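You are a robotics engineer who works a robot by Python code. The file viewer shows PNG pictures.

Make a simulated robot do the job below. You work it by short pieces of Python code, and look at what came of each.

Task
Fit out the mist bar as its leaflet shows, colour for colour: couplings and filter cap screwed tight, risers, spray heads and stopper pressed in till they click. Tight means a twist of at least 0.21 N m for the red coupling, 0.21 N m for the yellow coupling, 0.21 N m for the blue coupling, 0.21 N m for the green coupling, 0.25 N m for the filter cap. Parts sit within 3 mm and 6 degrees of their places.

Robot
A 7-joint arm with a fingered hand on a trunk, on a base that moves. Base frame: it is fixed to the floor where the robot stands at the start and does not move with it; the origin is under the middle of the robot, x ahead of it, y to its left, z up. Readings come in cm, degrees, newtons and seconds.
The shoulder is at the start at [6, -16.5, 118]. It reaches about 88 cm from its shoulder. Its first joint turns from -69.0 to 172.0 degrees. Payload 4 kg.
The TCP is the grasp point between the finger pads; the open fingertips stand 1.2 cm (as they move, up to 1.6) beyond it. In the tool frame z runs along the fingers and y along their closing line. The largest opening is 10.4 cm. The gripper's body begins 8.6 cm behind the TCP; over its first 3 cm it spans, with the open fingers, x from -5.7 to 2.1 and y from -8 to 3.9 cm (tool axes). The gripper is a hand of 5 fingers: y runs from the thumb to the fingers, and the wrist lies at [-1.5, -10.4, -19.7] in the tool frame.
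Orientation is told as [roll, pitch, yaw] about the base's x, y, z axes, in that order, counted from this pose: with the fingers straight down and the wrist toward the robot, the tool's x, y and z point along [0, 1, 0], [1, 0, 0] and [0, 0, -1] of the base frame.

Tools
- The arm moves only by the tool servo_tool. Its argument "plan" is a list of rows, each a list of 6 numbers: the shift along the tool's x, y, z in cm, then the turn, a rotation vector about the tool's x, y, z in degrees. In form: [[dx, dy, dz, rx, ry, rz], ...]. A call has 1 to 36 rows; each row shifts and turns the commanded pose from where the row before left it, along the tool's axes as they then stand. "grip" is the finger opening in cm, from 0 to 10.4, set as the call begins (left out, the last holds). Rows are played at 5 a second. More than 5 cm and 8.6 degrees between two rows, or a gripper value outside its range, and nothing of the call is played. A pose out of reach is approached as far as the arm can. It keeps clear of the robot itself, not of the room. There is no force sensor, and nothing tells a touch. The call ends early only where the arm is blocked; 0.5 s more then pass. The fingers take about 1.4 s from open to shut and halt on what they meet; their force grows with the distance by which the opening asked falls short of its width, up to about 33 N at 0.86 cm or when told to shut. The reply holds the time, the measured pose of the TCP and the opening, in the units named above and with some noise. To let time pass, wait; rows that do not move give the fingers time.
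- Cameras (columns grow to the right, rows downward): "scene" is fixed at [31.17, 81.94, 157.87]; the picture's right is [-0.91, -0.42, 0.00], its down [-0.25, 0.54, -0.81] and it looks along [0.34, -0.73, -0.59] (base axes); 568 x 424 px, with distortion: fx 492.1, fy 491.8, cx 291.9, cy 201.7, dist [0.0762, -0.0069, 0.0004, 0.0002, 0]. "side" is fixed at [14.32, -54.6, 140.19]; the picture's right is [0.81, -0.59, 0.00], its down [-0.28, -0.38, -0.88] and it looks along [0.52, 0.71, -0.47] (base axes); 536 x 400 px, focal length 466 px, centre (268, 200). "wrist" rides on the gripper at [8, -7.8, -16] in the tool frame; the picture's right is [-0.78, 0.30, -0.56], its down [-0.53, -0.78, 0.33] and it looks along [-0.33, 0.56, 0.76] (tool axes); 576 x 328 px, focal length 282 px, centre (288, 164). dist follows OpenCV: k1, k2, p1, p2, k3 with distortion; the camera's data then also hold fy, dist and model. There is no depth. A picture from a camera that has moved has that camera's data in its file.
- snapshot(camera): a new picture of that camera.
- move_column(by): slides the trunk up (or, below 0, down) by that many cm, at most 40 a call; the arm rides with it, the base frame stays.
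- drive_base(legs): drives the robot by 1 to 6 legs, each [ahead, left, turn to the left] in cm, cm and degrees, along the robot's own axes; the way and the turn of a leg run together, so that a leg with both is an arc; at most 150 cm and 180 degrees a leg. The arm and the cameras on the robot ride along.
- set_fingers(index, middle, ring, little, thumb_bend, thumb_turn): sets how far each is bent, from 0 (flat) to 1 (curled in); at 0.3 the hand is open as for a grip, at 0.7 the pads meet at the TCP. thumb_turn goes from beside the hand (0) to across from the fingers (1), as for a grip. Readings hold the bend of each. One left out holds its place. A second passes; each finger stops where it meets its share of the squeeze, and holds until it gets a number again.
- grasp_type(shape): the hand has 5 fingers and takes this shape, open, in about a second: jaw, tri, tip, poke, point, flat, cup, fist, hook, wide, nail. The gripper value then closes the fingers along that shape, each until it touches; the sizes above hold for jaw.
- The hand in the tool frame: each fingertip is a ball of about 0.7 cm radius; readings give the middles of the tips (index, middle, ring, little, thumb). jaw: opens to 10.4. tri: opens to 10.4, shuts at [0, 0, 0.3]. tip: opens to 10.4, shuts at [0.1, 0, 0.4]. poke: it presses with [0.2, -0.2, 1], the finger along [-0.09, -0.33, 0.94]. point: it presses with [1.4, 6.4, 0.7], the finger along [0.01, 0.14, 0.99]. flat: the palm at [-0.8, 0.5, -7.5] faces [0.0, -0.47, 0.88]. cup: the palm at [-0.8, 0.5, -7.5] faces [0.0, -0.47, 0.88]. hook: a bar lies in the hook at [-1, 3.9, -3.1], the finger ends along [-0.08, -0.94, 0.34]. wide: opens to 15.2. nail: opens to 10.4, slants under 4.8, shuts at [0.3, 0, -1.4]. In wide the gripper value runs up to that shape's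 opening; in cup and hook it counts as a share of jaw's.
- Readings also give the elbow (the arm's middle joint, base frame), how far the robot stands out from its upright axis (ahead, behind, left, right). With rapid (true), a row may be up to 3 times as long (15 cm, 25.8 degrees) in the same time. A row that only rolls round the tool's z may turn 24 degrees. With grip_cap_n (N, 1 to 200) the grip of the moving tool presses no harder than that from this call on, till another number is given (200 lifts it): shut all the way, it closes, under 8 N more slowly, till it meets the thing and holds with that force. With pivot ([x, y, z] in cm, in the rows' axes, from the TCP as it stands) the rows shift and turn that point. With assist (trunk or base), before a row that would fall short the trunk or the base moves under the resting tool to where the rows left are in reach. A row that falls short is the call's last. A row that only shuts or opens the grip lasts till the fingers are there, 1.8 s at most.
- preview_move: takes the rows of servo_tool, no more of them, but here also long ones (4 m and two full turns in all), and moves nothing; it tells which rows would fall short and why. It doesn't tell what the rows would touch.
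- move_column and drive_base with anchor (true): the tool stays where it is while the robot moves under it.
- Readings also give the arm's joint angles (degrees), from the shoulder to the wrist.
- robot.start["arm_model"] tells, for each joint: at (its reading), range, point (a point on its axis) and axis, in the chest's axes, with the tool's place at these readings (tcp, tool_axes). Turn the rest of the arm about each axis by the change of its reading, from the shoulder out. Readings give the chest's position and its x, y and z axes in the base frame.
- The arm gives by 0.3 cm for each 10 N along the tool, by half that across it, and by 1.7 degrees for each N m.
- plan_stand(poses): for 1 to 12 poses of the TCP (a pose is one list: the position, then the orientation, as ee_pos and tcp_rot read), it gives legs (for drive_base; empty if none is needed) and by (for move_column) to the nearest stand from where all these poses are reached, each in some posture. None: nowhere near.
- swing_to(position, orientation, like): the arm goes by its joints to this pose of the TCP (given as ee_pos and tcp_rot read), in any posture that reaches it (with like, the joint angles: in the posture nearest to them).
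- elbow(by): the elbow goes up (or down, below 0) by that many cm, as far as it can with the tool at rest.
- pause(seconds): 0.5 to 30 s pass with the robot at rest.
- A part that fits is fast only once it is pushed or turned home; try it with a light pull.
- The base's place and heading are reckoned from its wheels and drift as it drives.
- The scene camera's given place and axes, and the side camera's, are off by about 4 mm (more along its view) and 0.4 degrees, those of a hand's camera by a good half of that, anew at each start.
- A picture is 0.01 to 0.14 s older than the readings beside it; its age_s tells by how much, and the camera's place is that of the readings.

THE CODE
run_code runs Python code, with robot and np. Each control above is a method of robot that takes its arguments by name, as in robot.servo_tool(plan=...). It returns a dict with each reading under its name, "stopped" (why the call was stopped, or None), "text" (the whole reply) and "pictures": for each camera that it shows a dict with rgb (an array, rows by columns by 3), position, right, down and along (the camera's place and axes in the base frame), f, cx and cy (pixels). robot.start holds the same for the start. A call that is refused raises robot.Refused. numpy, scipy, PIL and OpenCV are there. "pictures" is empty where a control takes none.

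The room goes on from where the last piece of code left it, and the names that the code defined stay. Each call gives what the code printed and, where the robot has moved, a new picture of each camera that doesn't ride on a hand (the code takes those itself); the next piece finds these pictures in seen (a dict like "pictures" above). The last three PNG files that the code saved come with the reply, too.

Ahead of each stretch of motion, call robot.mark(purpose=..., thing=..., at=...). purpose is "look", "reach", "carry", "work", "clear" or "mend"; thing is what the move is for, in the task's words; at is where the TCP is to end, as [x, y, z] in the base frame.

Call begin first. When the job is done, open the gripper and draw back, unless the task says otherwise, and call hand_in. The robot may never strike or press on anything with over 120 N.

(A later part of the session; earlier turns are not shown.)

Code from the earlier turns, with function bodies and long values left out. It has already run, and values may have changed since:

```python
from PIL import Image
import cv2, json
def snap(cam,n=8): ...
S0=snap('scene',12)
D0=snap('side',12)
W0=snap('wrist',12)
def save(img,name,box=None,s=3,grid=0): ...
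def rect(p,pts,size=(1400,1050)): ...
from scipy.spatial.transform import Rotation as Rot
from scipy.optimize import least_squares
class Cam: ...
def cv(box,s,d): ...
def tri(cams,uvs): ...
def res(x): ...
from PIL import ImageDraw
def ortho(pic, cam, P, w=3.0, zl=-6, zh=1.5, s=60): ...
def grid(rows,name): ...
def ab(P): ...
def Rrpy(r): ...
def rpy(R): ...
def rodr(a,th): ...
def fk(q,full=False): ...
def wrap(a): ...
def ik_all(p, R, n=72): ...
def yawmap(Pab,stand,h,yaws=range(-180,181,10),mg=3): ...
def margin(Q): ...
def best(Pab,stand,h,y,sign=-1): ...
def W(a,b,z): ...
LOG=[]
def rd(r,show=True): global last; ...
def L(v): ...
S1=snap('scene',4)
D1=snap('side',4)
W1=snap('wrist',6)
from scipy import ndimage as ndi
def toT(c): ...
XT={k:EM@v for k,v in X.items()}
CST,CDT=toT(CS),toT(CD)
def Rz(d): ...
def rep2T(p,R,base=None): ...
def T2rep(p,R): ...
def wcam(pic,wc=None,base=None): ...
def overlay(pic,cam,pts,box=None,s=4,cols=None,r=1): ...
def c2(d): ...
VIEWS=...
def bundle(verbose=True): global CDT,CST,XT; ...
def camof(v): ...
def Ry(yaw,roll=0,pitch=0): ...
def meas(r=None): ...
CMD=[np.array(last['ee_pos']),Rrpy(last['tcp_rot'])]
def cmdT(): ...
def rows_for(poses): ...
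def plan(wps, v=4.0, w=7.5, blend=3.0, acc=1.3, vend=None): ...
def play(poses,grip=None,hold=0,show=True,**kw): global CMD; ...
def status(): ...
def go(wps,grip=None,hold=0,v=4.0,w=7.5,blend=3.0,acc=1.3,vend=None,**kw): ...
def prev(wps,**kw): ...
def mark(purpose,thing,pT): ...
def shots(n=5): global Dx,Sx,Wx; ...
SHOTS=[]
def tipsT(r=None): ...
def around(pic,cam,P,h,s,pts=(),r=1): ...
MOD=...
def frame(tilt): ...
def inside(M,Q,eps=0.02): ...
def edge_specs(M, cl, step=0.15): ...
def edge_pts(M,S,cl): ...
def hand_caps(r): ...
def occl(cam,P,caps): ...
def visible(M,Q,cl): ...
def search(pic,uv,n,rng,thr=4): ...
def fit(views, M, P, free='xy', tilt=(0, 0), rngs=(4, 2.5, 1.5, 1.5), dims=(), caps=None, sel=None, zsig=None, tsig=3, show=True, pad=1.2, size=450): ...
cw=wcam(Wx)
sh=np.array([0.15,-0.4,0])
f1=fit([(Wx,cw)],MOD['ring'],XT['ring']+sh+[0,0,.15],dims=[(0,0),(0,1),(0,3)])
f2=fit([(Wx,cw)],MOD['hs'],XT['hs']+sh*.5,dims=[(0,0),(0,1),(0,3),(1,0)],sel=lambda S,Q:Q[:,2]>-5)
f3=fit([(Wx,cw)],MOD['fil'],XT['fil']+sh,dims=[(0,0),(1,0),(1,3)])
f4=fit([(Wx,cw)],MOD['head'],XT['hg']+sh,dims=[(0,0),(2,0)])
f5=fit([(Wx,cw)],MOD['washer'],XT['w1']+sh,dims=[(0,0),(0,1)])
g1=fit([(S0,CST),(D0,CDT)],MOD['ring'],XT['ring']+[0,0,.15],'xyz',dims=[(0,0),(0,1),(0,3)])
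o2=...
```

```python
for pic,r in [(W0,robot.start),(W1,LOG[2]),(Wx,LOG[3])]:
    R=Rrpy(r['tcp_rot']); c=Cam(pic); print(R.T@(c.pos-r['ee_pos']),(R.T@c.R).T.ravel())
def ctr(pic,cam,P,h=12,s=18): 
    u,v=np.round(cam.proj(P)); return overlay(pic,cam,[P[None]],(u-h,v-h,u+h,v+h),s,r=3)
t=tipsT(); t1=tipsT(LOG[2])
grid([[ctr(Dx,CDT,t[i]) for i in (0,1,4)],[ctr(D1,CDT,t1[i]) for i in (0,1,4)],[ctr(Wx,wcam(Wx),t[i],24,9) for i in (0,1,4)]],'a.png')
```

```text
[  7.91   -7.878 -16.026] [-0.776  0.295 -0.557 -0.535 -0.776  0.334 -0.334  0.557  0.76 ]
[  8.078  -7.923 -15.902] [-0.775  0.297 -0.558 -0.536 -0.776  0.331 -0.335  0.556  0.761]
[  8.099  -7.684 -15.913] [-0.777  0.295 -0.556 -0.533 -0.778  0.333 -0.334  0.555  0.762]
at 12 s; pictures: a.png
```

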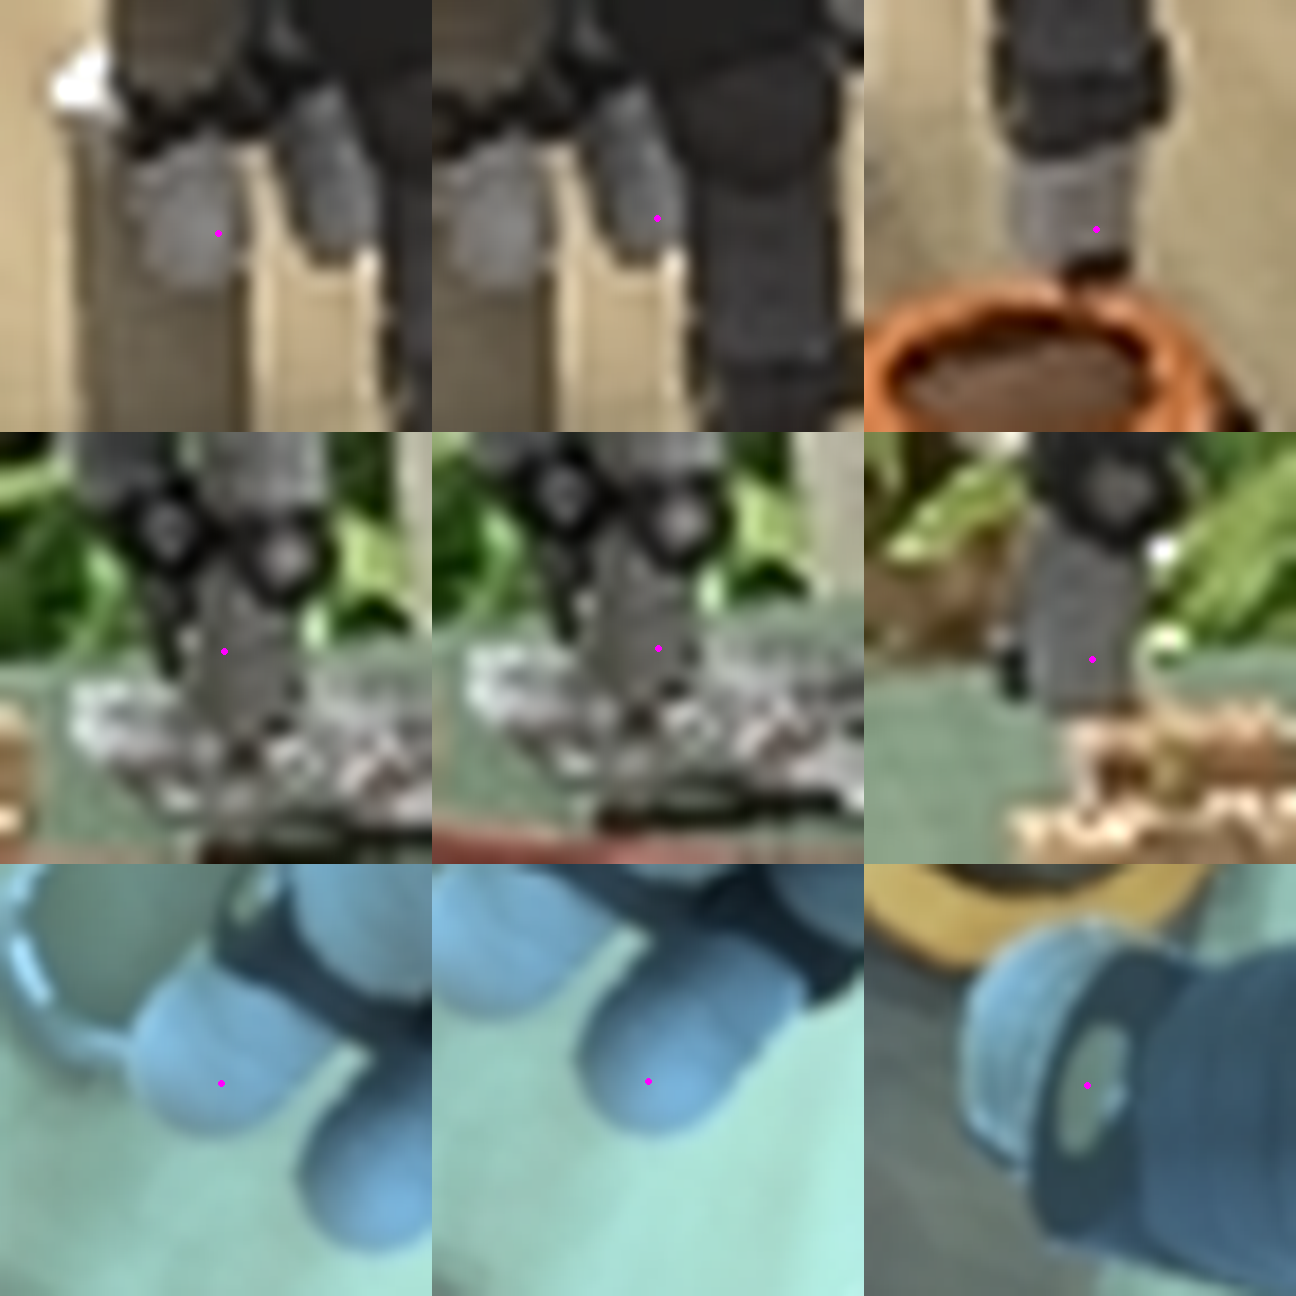

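```python
MP=np.array([8,-7.8,-16.]); _R=np.array([[-0.776,0.2955,-0.557],[-0.5347,-0.7767,0.3327],[-0.3343,0.556,0.761]]).T
u,_,vt=np.linalg.svd(_R); MR=u@vt
def pose_from(pic):
    c=Cam(pic); R=c.R@MR.T; return c.pos-R@MP,R
def meas(r=None):
    r=r or LOG[-1]
    if 'cam' in r: return rep2T(*r['cam'])
    return rep2T(np.array(r['ee_pos']),Rrpy(r['tcp_rot']))
for pic,r in [(W1,LOG[2]),(Wx,LOG[3])]: r['cam']=pose_from(pic)
def rd(r,show=True):
    global last
    last={k:v for k,v in r.items() if k!='pictures'}; LOG.append(last)
    last['cam']=pose_from(robot.snapshot(camera='wrist')['pictures']['wrist'])
    if show: status()
    return last
last=LOG[-1]
def rebase():
    global CMD
    CMD=list(last['cam'])
def at(Pobj,off,R): return np.asarray(Pobj,float)-R@np.asarray(off,float)   # TCP that puts tool point off at Pobj
status(); rebase()
R=Ry(90); tgt=at(XT['ring'],[-0.07,0,0.37-0.23],R); print(tgt)
mark('reach','sealing ring',tgt)
go([(tgt+[0,0,2.5],R),(tgt,R)],v=2,vend=0.7)
shots(4)
def view3(P=None,pts=(),name='a.png',hw=75,hs=30):
    P=meas()[0] if P is None else P
    grid([[around(Wx,wcam(Wx),P,hw,750/2/hw*1.0,pts,2),around(Sx,CST,P,hs,750/2/hs,pts,2)],[around(Dx,CDT,P,hs,750/2/hs,pts,2)]],name)
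def view3(P=None,pts=(),name='a.png',hw=60,hs=26,sz=520):
    P=meas()[0] if P is None else P
    grid([[around(Wx,wcam(Wx),P,hw,sz/2/hw,pts,2),around(Sx,CST,P,hs,sz/2/hs,pts,2),around(Dx,CDT,P,hs,sz/2/hs,pts,2)]],name)
view3(pts=[tipsT()[[0,1,4]]])
def inhand(P,r=None): p,R=meas(r); return R.T@(P-p)
f=fit([(Wx,wcam(Wx))],MOD['ring'],XT['ring'],sel=lambda S,Q:S[:,1]<2); print(inhand(f['P']))
```

```text
t 11.7 T [53.907 35.247 91.307] [ 0.076 -0.084 89.738] err [-0.252  0.083  0.005] [ 0.085  0.075 -0.153] w 6.12 stop None 
 q [87.9, 55.6, -127.7, 113.9, 106.6, -25.1, -54.0] chest z 132.11 tips [[0.78, 3.86, 0.35], [-0.92, 3.79, 0.42], [-0.07, -3.93, 0.34]]
[54.225 34.855 87.063]
t 12.9 T [54.163 34.808 87.094] [ 0.033  0.128 90.156] err [-0.062 -0.047  0.031] [-0.128  0.033  0.156] w 6.12 stop None 
 q [78.6, 54.2, -122.9, 108.0, 106.4, -24.7, -59.0] chest z 132.14 tips [[0.78, 3.86, 0.35], [-0.92, 3.79, 0.42], [-0.07, -3.93, 0.34]]
fit [54.311 34.822 86.923] tilt [0. 0.] dims [] n [208] mad 0.09
[-0.148  0.015  0.171]
at 13 s; pictures: scene, side, a.png
```

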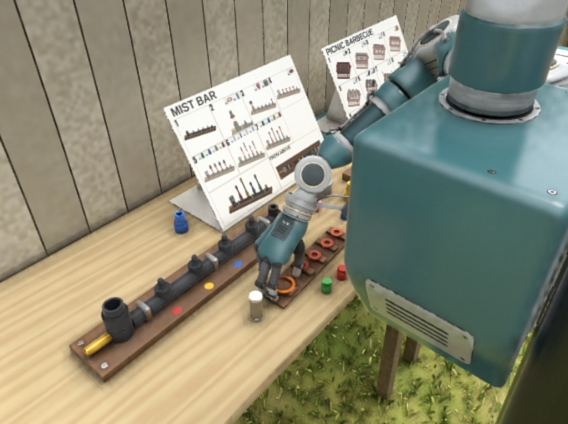

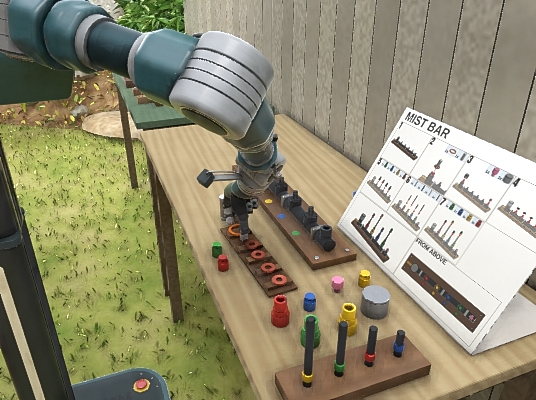

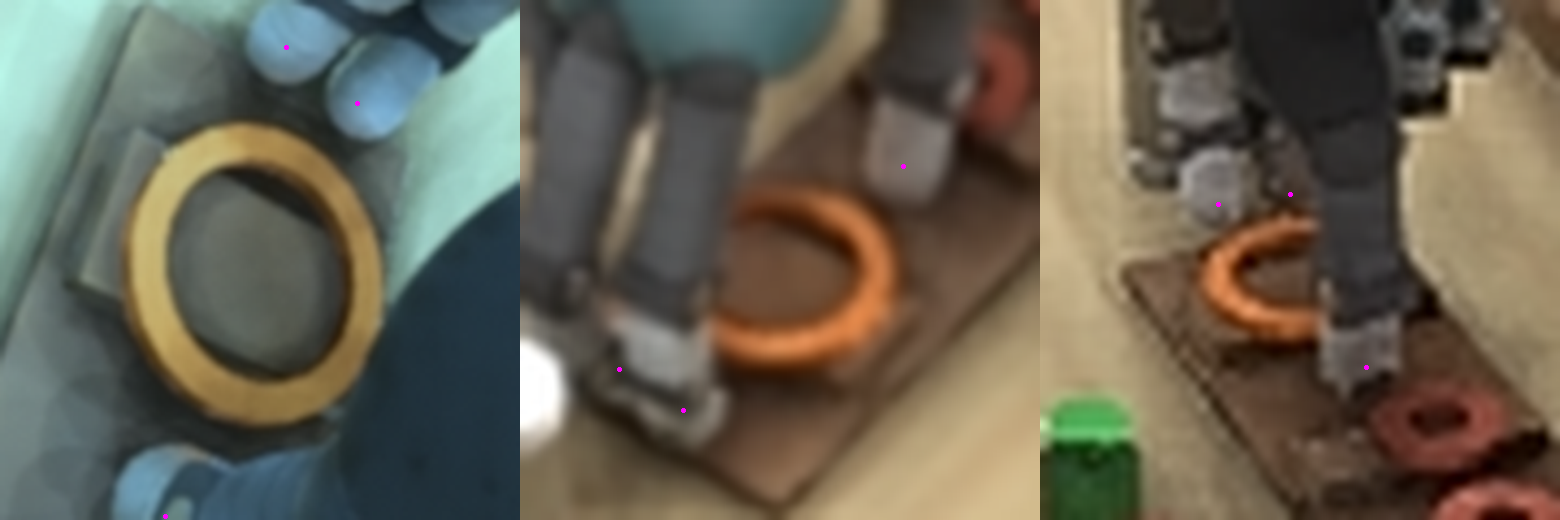

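```python
def grip(w,cap=None,n=1):
    kw={} if cap is None else dict(grip_cap_n=cap)
    return rd(robot.servo_tool(plan=[[0.]*6]*n,grip=float(w),**kw))
grip(0,9)
shots(4); view3(pts=[tipsT()[[0,1,4]]])
f=fit([(Wx,wcam(Wx))],MOD['ring'],XT['ring'],sel=lambda S,Q:S[:,1]<2); print(inhand(f['P']))
```

```text
t 14.4 T [54.181 34.796 87.125] [ 0.007  0.149 90.166] err [-0.044 -0.059  0.062] [-0.149  0.007  0.166] w 3.8 stop None 
 q [78.7, 54.2, -123.0, 108.0, 106.4, -24.7, -58.9] chest z 132.14 tips [[0.86, 2.44, 0.34], [-0.93, 2.58, 0.35], [0.04, -2.87, 0.33]]
fit [54.348 34.73  86.923] tilt [0. 0.] dims [] n [136] mad 0.10
[-0.167 -0.066  0.202]
at 14 s; pictures: scene, side, a.png
```

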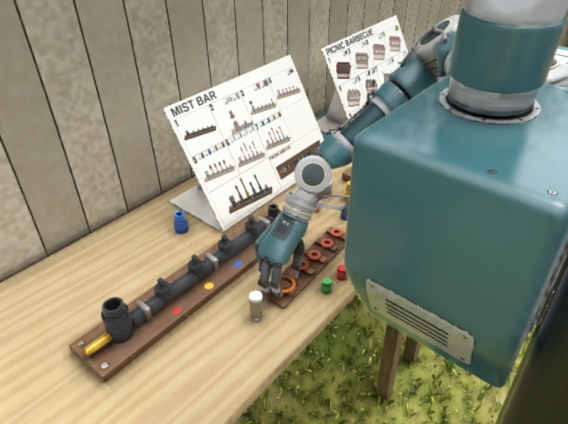

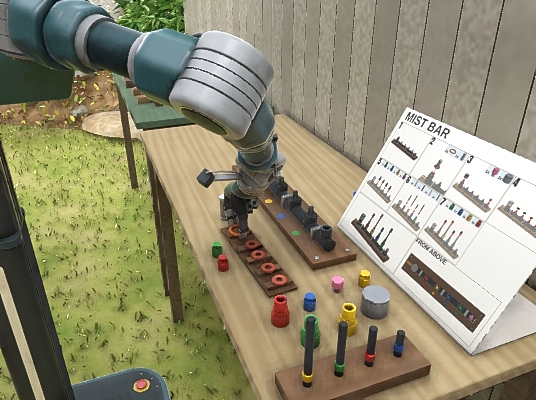

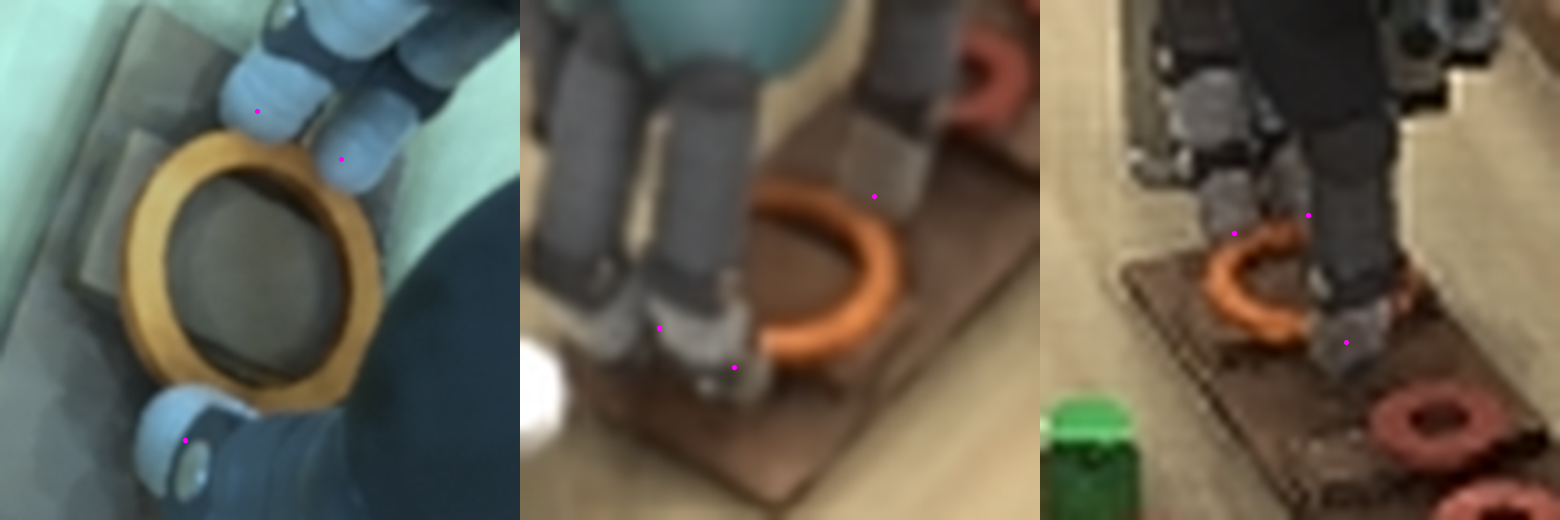

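```python
shots(8)
f=fit([(Wx,wcam(Wx)),(Sx,CST),(Dx,CDT)],MOD['ring'],f['P'],'xyzt',sel=lambda S,Q:S[:,1]<2,size=500); print(inhand(f['P']))
P=meas()[0]
grid([[around(p,c,P,h,750/2/h) for p,c,h in [(SHOTS[1][2],wcam(SHOTS[1][2]),55),(Wx,wcam(Wx),55)]],f['ims']],'a.png')
print(last['text'])
```

```text
fit [54.357 34.744 86.895] tilt [0.497 0.103] dims [] n [136, 52, 45] mad 0.10
[-0.176 -0.052  0.23 ]
t: 14.4
ee_pos: [61.4, 19.2, 87.2]
tcp_rot: [-0.1, 0.1, 75.5]
width: 3.8
shape: tri
bend: [0.56, 0.56, 0.96, 0.97, 0.55, 1.0]
fingertips: [[0.86, 2.44, 0.34], [-0.93, 2.58, 0.35], [-2.44, -0.72, -5.62], [-3.69, -0.8, -6.22], [0.04, -2.87, 0.33]]
joint angles: [78.7, 54.2, -123.0, 108.0, 106.4, -24.7, -58.9]
elbow: [41.97, -8.67, 127.02]
joints allow a turn about the tool's z of: [10.0, -190.0]
trunk travel left (down, up): [-81.5, 9.5]
robot x, y, heading: [27.61, 39.97, -14.7]
stands out: [45.3, 24.0, 24.0, 51.3]
chest position: [27.58, 39.45, 132.14]
chest axes: [[0.9665, -0.2567, -0.0021], [0.2567, 0.9665, 0.0029], [0.0013, -0.0034, 1.0]]
at 14 s; pictures: a.png
```

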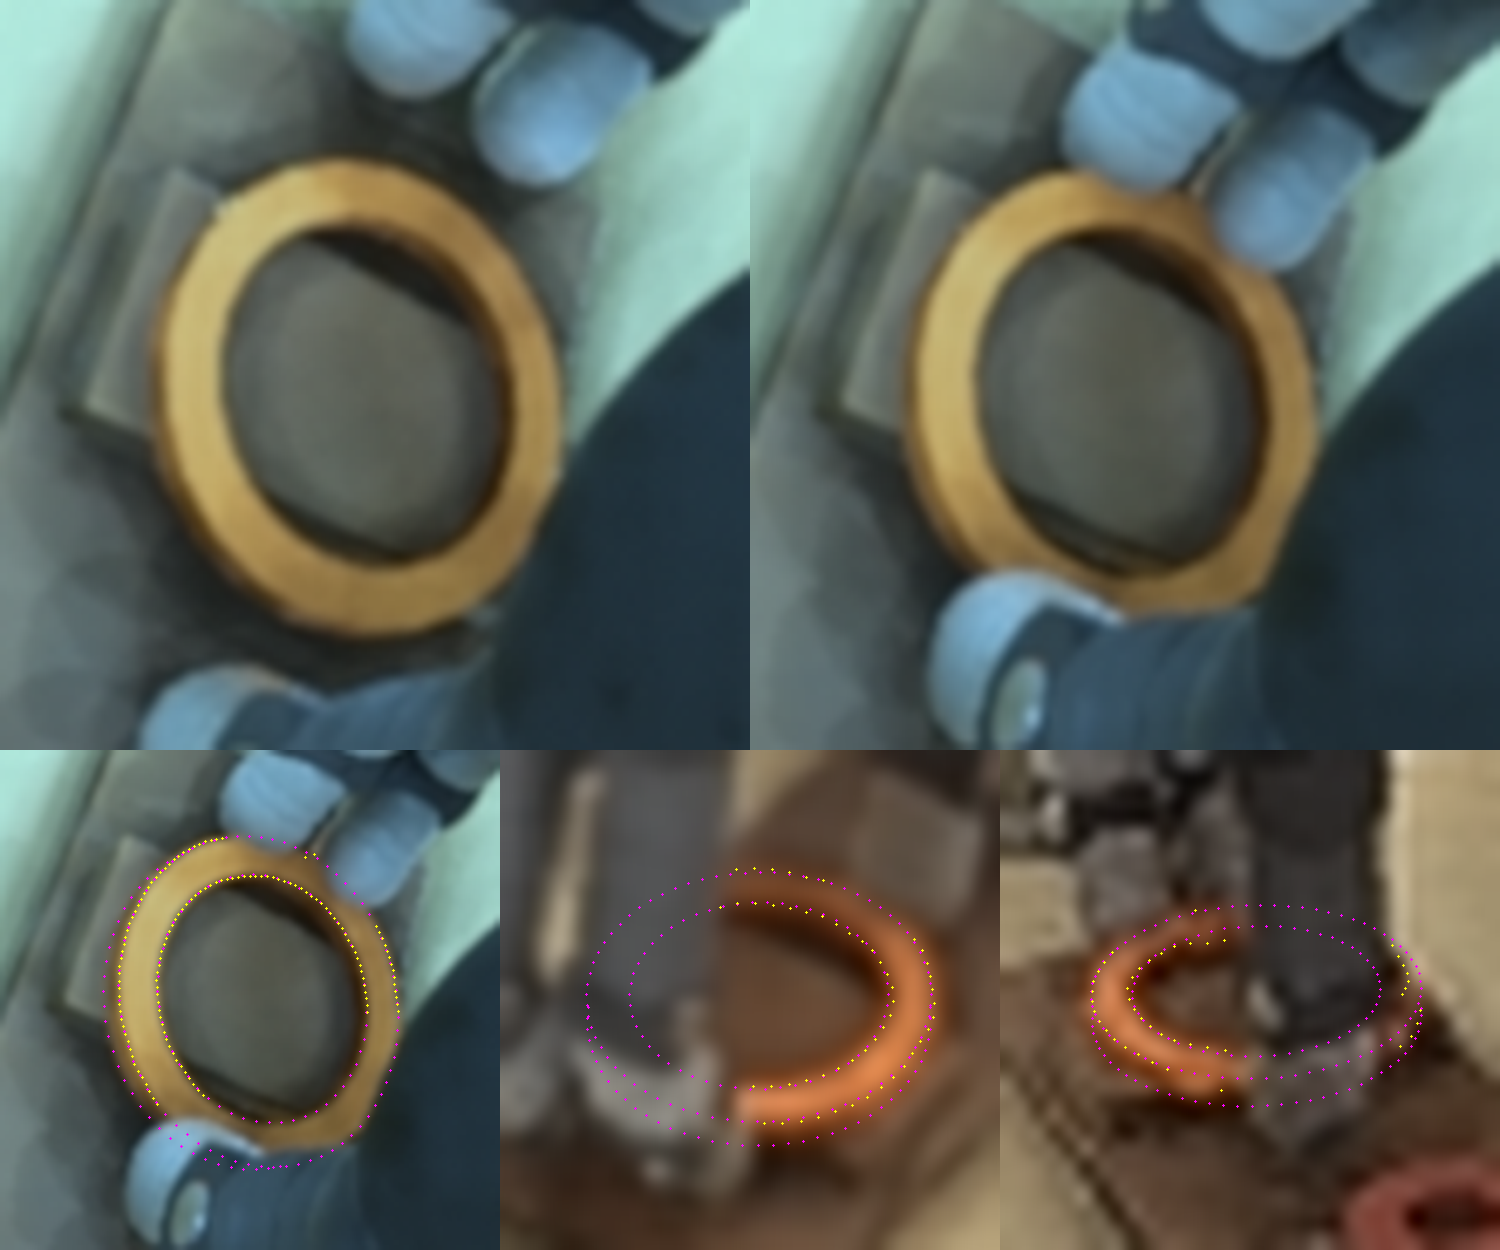

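```python
off=np.array([-0.17,-0.06,0.21]); R=Ry(90); p0=cmdT()[0]
tgt=at(XT['hs']+[0,0,1.4],off,R)
wp=[(p0+[0,0,9],R),(tgt+[-1,-2,3.5],R),(tgt,R)]
prev(wp)
mark('carry','sealing ring',tgt-[0,0,2.7])
go(wp,vend=0.8)
shots(6)
top=lambda S,Q:S[:,1]<2
f=fit([(Wx,wcam(Wx))],MOD['ring'],meas()[0]+meas()[1]@off,'xyt',sel=top); print(inhand(f['P']))
view3(pts=[XT['hs']+1.61*np.array([[np.cos(t),np.sin(t),0] for t in np.arange(0,6.28,.2)])])
grid([f['ims']],'b.png')
```

```text
every row is in reach
fingertips at the last pose, as now bent (base frame): [[81.8, 44.7, 95.7], [83.6, 44.4, 95.7], [84.3, 40.8, 101.7], [85.4, 40.4, 102.4], [81.3, 39.3, 95.8]]
t 17.9 T [68.376 62.313 96.139] [-0.015  0.144 90.173] err [-0.068  0.155  0.098] [-0.144 -0.016  0.173] w 0.01 stop None 
 q [83.9, 9.9, -109.7, 74.9, 113.5, -36.6, -39.6] chest z 132.11 tips [[0.96, 0.43, 0.42], [-0.92, 0.2, 0.27], [0.09, -0.4, 0.21]]
fit [68.297 62.101 95.929] tilt [-8.292 17.802] dims [] n [76] mad 0.50
[ 0.08  -0.211  0.21 ]
at 18 s; pictures: scene, side, a.png, b.png
```

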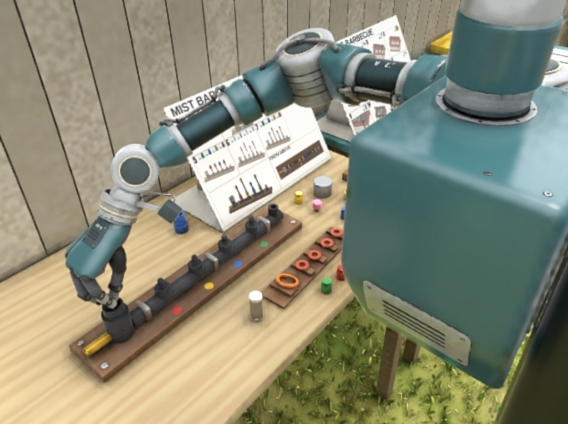

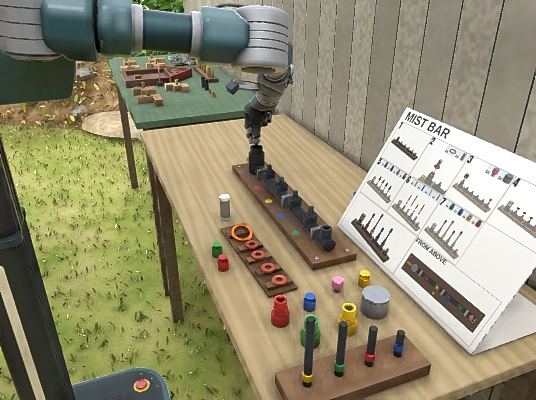

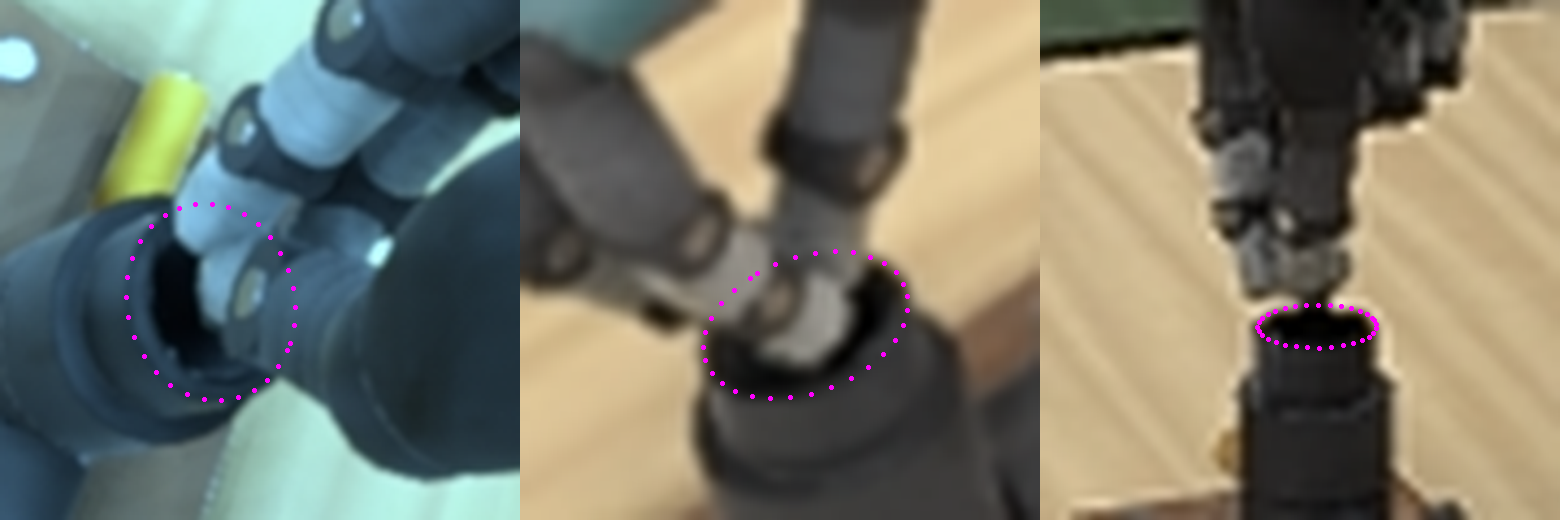

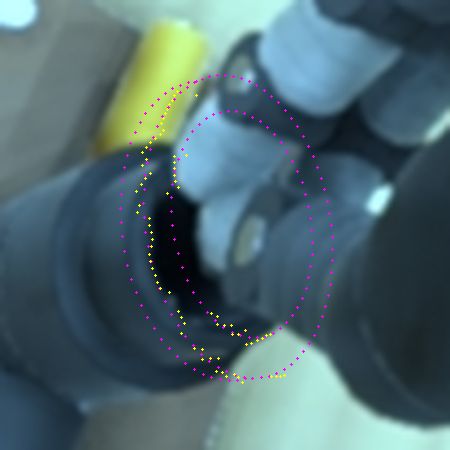

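```python
shots(8)
g=fit([(Sx,CST),(Dx,CDT)],MOD['ring'],tri([CST,CDT],[[287,280.5],[241,232]]),'xyzt',sel=top,tsig=10,rngs=(5,4,2.5,1.5),caps=[],size=500)
t=tipsT()
def ball(P,cam,r=0.7):
    d=P-cam.pos; d/=np.linalg.norm(d); u=np.cross(d,[0,0,1]);u/=np.linalg.norm(u);v=np.cross(d,u)
    return np.array([P]+[P+r*(np.cos(a)*u+np.sin(a)*v) for a in np.arange(0,6.28,.35)])
def tipview(S_,D_,W_,sz=500):
    r=S_['rd'];t=tipsT(r);P=meas(r)[0]
    return [around(p,c,P,h,sz/2/h,[ball(t[i],c) for i in (0,1,4)],1) for p,c,h in [(W_,wcam(W_),60),(S_,CST,22),(D_,CDT,20)]]
grid([g['ims'],tipview(Sx,Dx,Wx)],'a.png')
grid([tipview(*SHOTS[i]) for i in (0,1,3)],'b.png')
```

```text
fit [54.449 33.487 86.687] tilt [14.469  6.404] dims [] n [85, 93] mad 0.30
at 18 s; pictures: a.png, b.png
```

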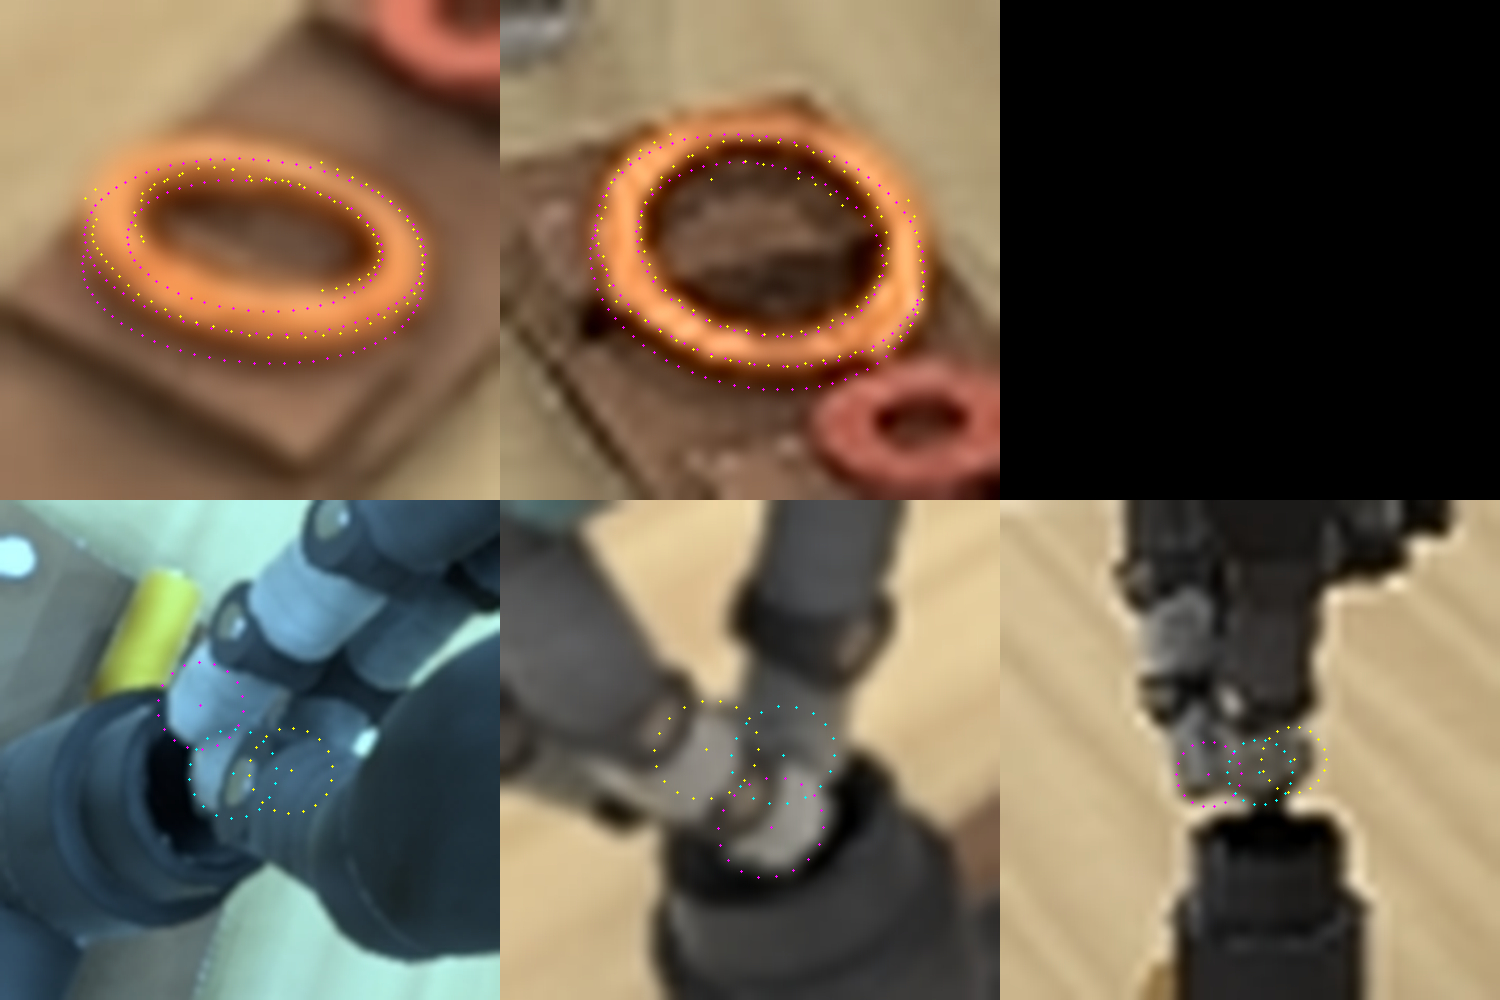

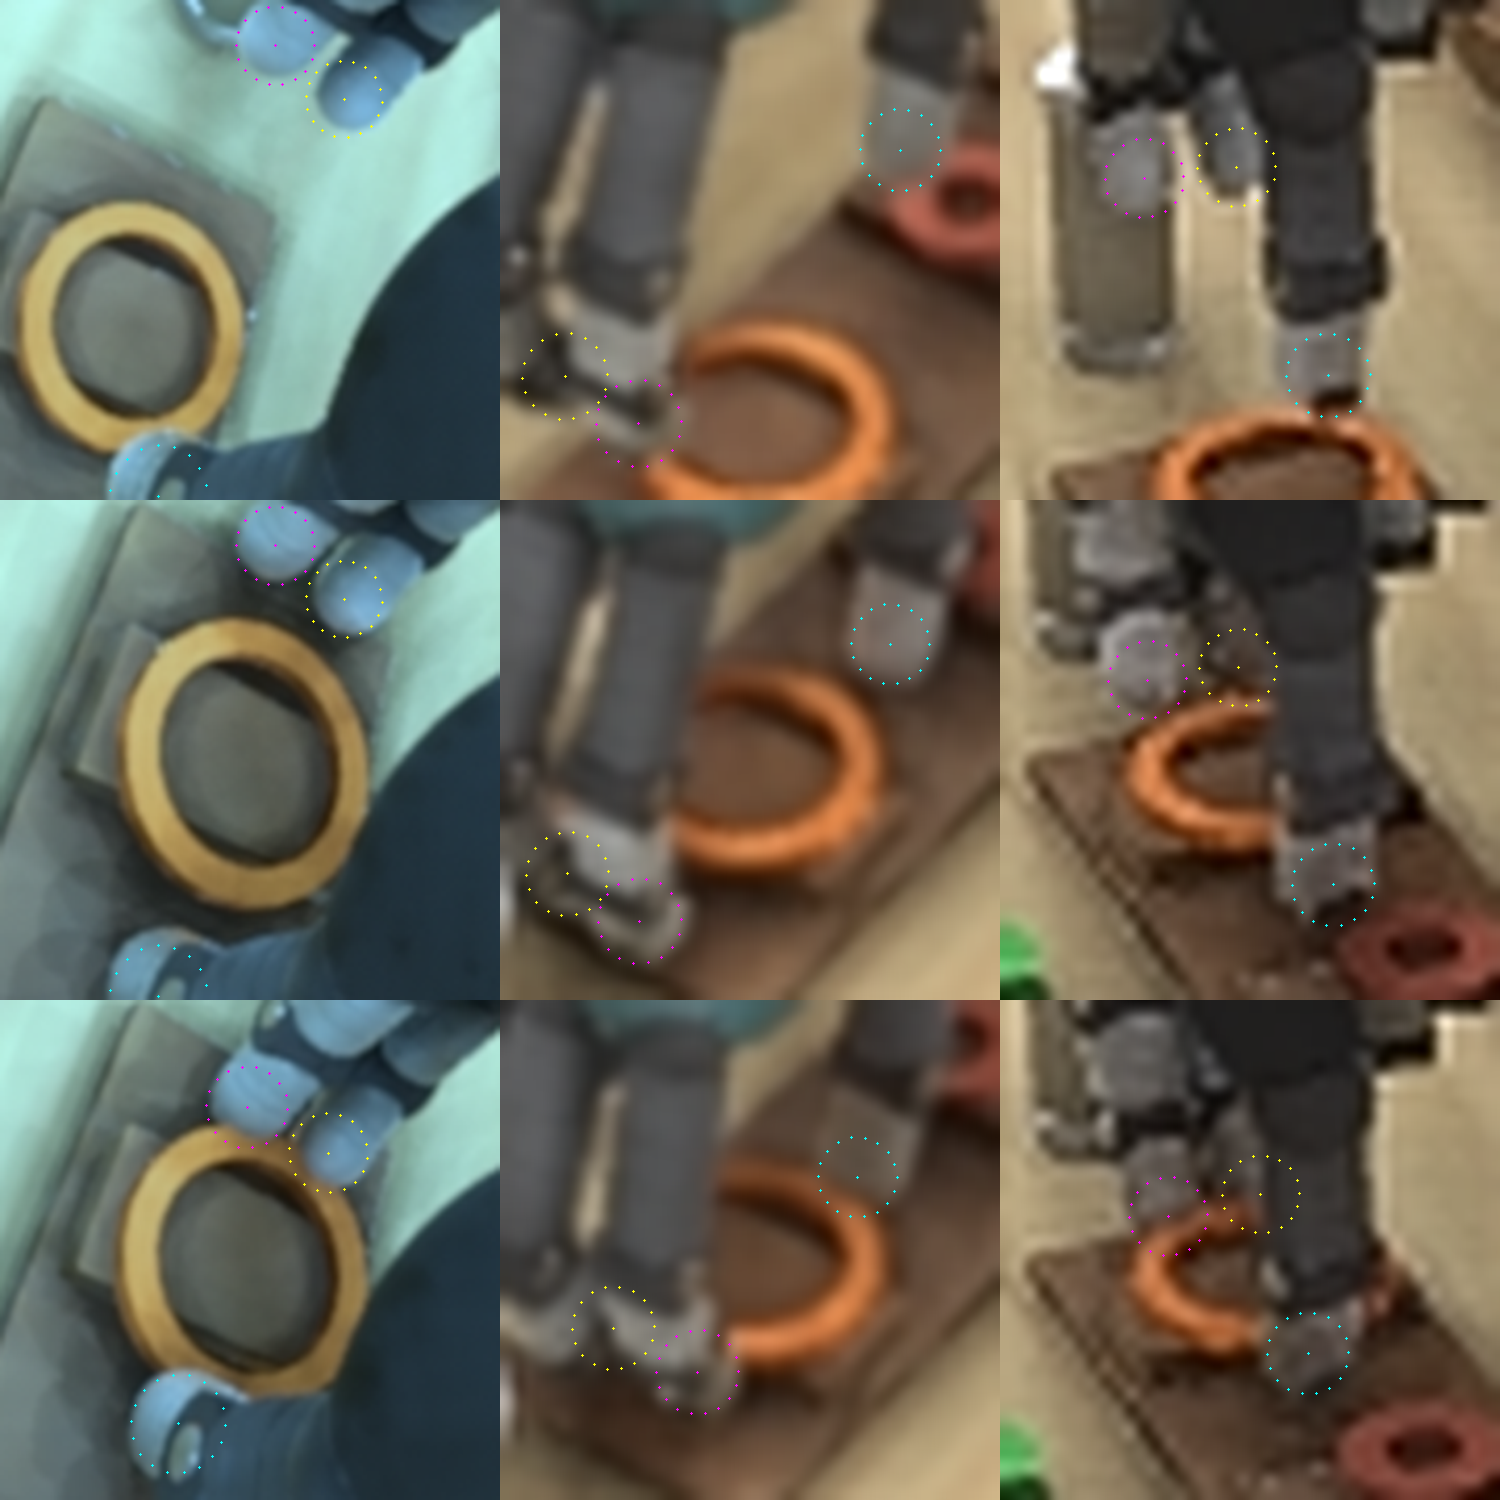

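```python
g=fit([(Sx,CST),(Dx,CDT)],MOD['ring'],[54.45,33.5,86.9],'xyzt',tilt=(20,6),sel=top,tsig=10,rngs=(4,2.5,1.5,1.5),caps=[],size=500)
grid([g['ims']],'a.png')
def topdown(pic,cam,a0,a1,b0,b1,z,s=80):
    A=np.arange(a1,a0,-1/s);B=np.arange(b1,b0,-1/s)
    G=np.stack(np.broadcast_arrays(A[:,None],B[None,:],z),-1); uv=cam.proj(G).astype(np.float32)
    im=Image.fromarray(cv2.remap(pic['rgb'],uv[...,0],uv[...,1],cv2.INTER_CUBIC)); d=ImageDraw.Draw(im)
    for a in range(int(np.ceil(a0)),int(a1)+1):
        d.text((2,(a1-a)*s),str(a),fill=(255,0,255))
        for b in range(int(np.ceil(b0)),int(b1)+1):
            x,y=(b1-b)*s,(a1-a)*s; d.ellipse([x-1,y-1,x+1,y+1],fill=(255,0,255))
    for b in range(int(np.ceil(b0)),int(b1)+1): d.text(((b1-b)*s,2),str(b),fill=(255,0,255))
    return np.array(im)
def gam(pic,g=0.6): q=dict(pic); q['rgb']=(255*(pic['rgb']/255.)**g).astype(np.uint8); return q
grid([[topdown(gam(p),c,50,59,27,39.5,86.45,60) for p,c in [(SHOTS[0][2],wcam(SHOTS[0][2])),(SHOTS[1][2],wcam(SHOTS[1][2]))]],[topdown(gam(p),c,50,59,27,39.5,86.45,60) for p,c in [(Sx,CST),(Dx,CDT)]]],'b.png')
fh=fit([(Wx,wcam(Wx))],MOD['hs'],XT['hs'],dims=[(0,0),(0,1),(0,3),(1,0)],sel=lambda S,Q:Q[:,2]>-5,size=700); grid([fh['ims']],'c.png')
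```

```text
fit [54.479 33.416 86.899] tilt [20.882  3.755] dims [] n [89, 96] mad 0.18
fit [68.699 62.184 94.431] tilt [0. 0.] dims [ 1.735  1.31  -1.789  2.197] n [288] mad 0.35
at 18 s; pictures: a.png, b.png, c.png
```

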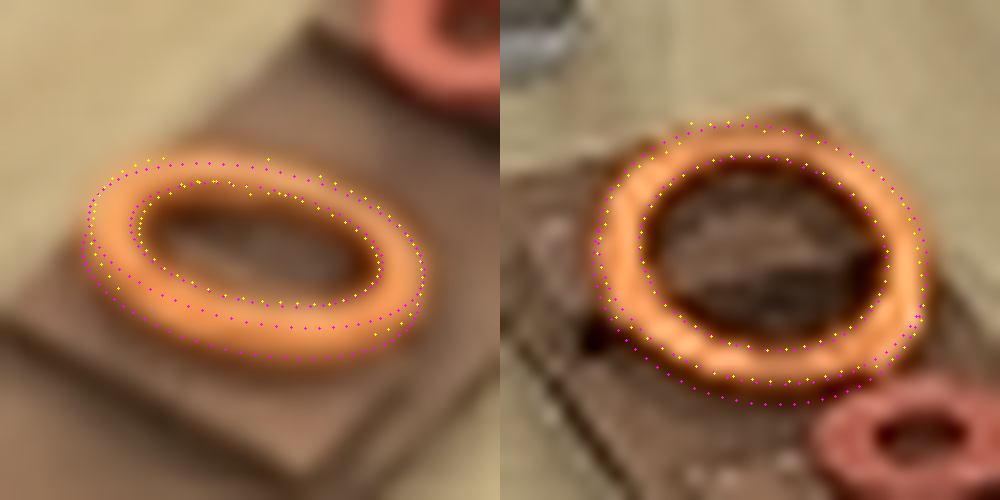

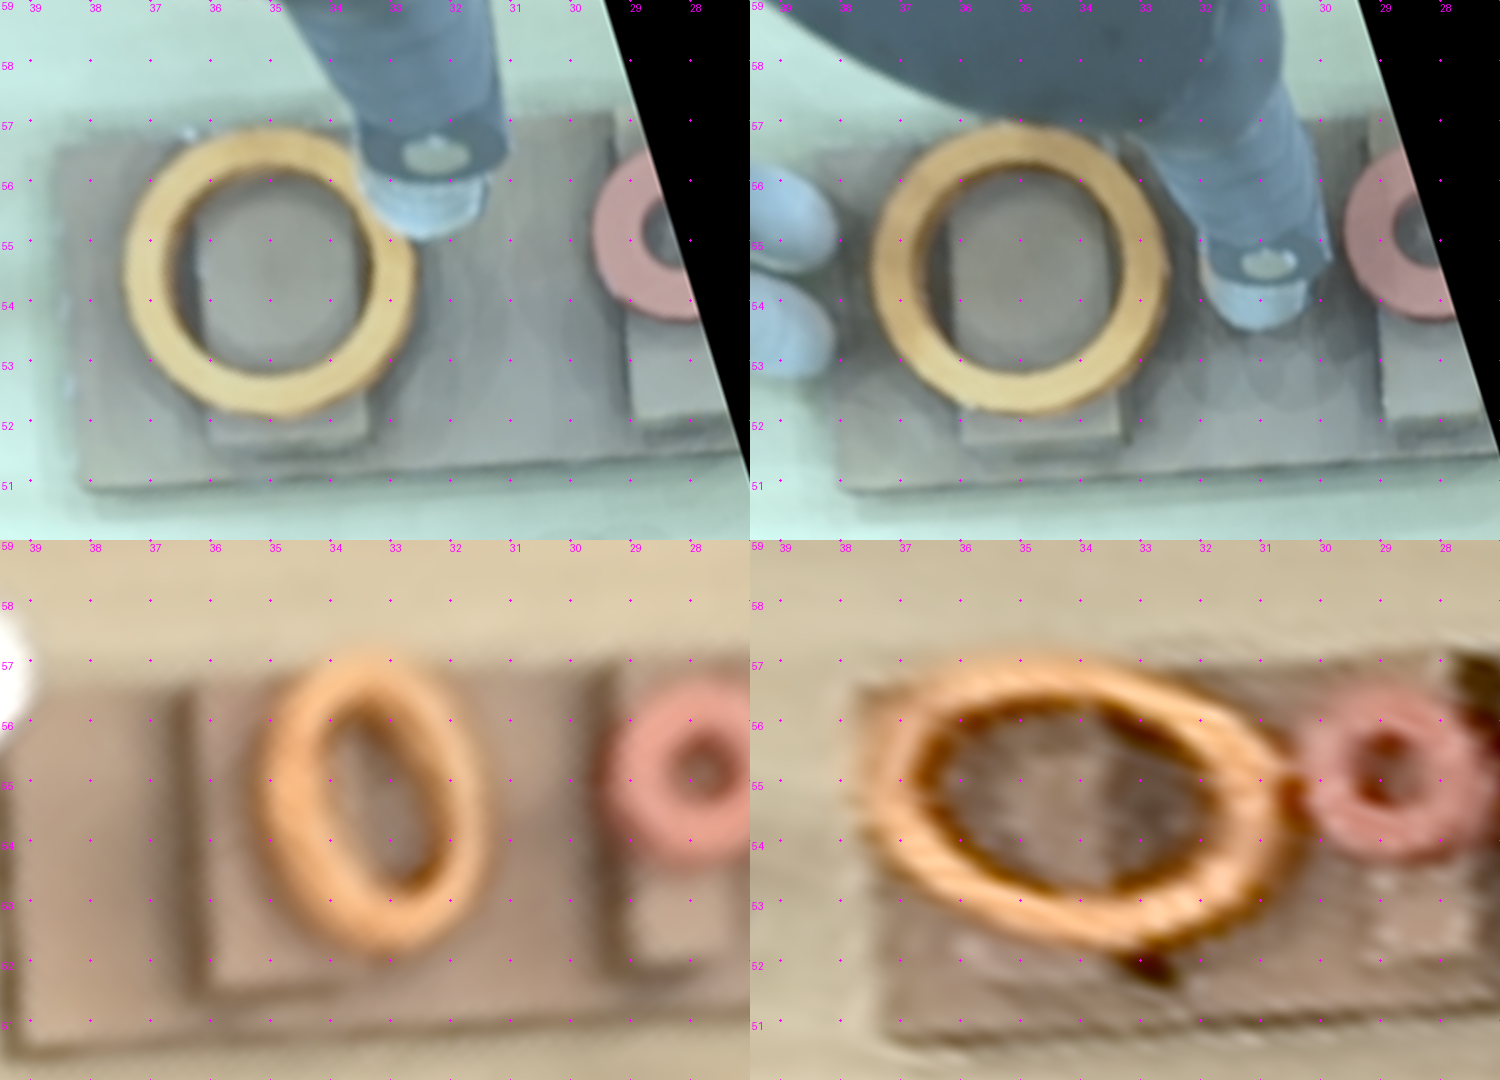

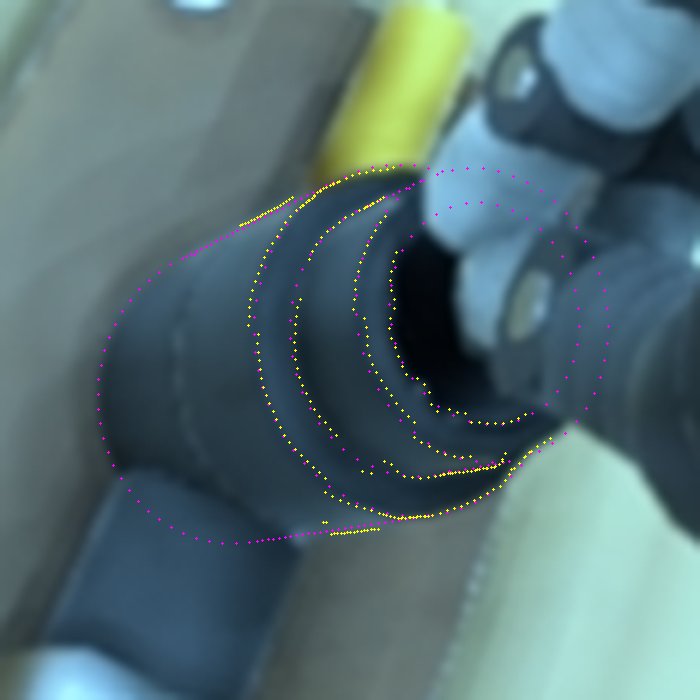

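```python
rebase(); p0=cmdT()[0]; R=Ry(90)
tgt=at(XT['fil'],[-0.05,0,-0.7],R)
mark('reach','filter',tgt)
go([(p0+[-1.5,-2,2.5],R),(tgt+[0,0,6],R),(tgt,R)],grip=4.4,vend=0.8)
shots(6)
MOD['fil']=[(1.25,0,0,-0.5),(1.1,0,-0.5,-5.45),(1.2,0,-5.45,-5.85)]
f=fit([(Wx,wcam(Wx))],MOD['fil'],XT['fil'],dims=[(0,0),(1,0),(2,0),(0,3),(1,3)],size=700); print(inhand(f['P']))
view3(pts=[tipsT()[[0,1,4]]]); grid([f['ims']],'b.png')
save(SHOTS[5][2]['rgb'],'c.png',None,2.5,40)
```

```text
t 20.7 T [53.521 43.274 90.344] [ 0.02   0.144 90.196] err [-0.126 -0.078  0.002] [-0.144  0.02   0.196] w 4.33 stop None 
 q [83.5, 43.5, -123.7, 113.6, 86.3, -22.9, -27.2] chest z 131.94 tips [[0.76, 2.87, 0.42], [-0.91, 2.95, 0.4], [-0.03, -3.03, 0.35]]
fit [53.656 43.361 91.042] tilt [0. 0.] dims [ 1.217  1.153  1.198 -0.585 -5.02 ] n [310] mad 0.20
[-0.135  0.085 -0.699]
at 21 s; pictures: scene, side, a.png, b.png, c.png
```

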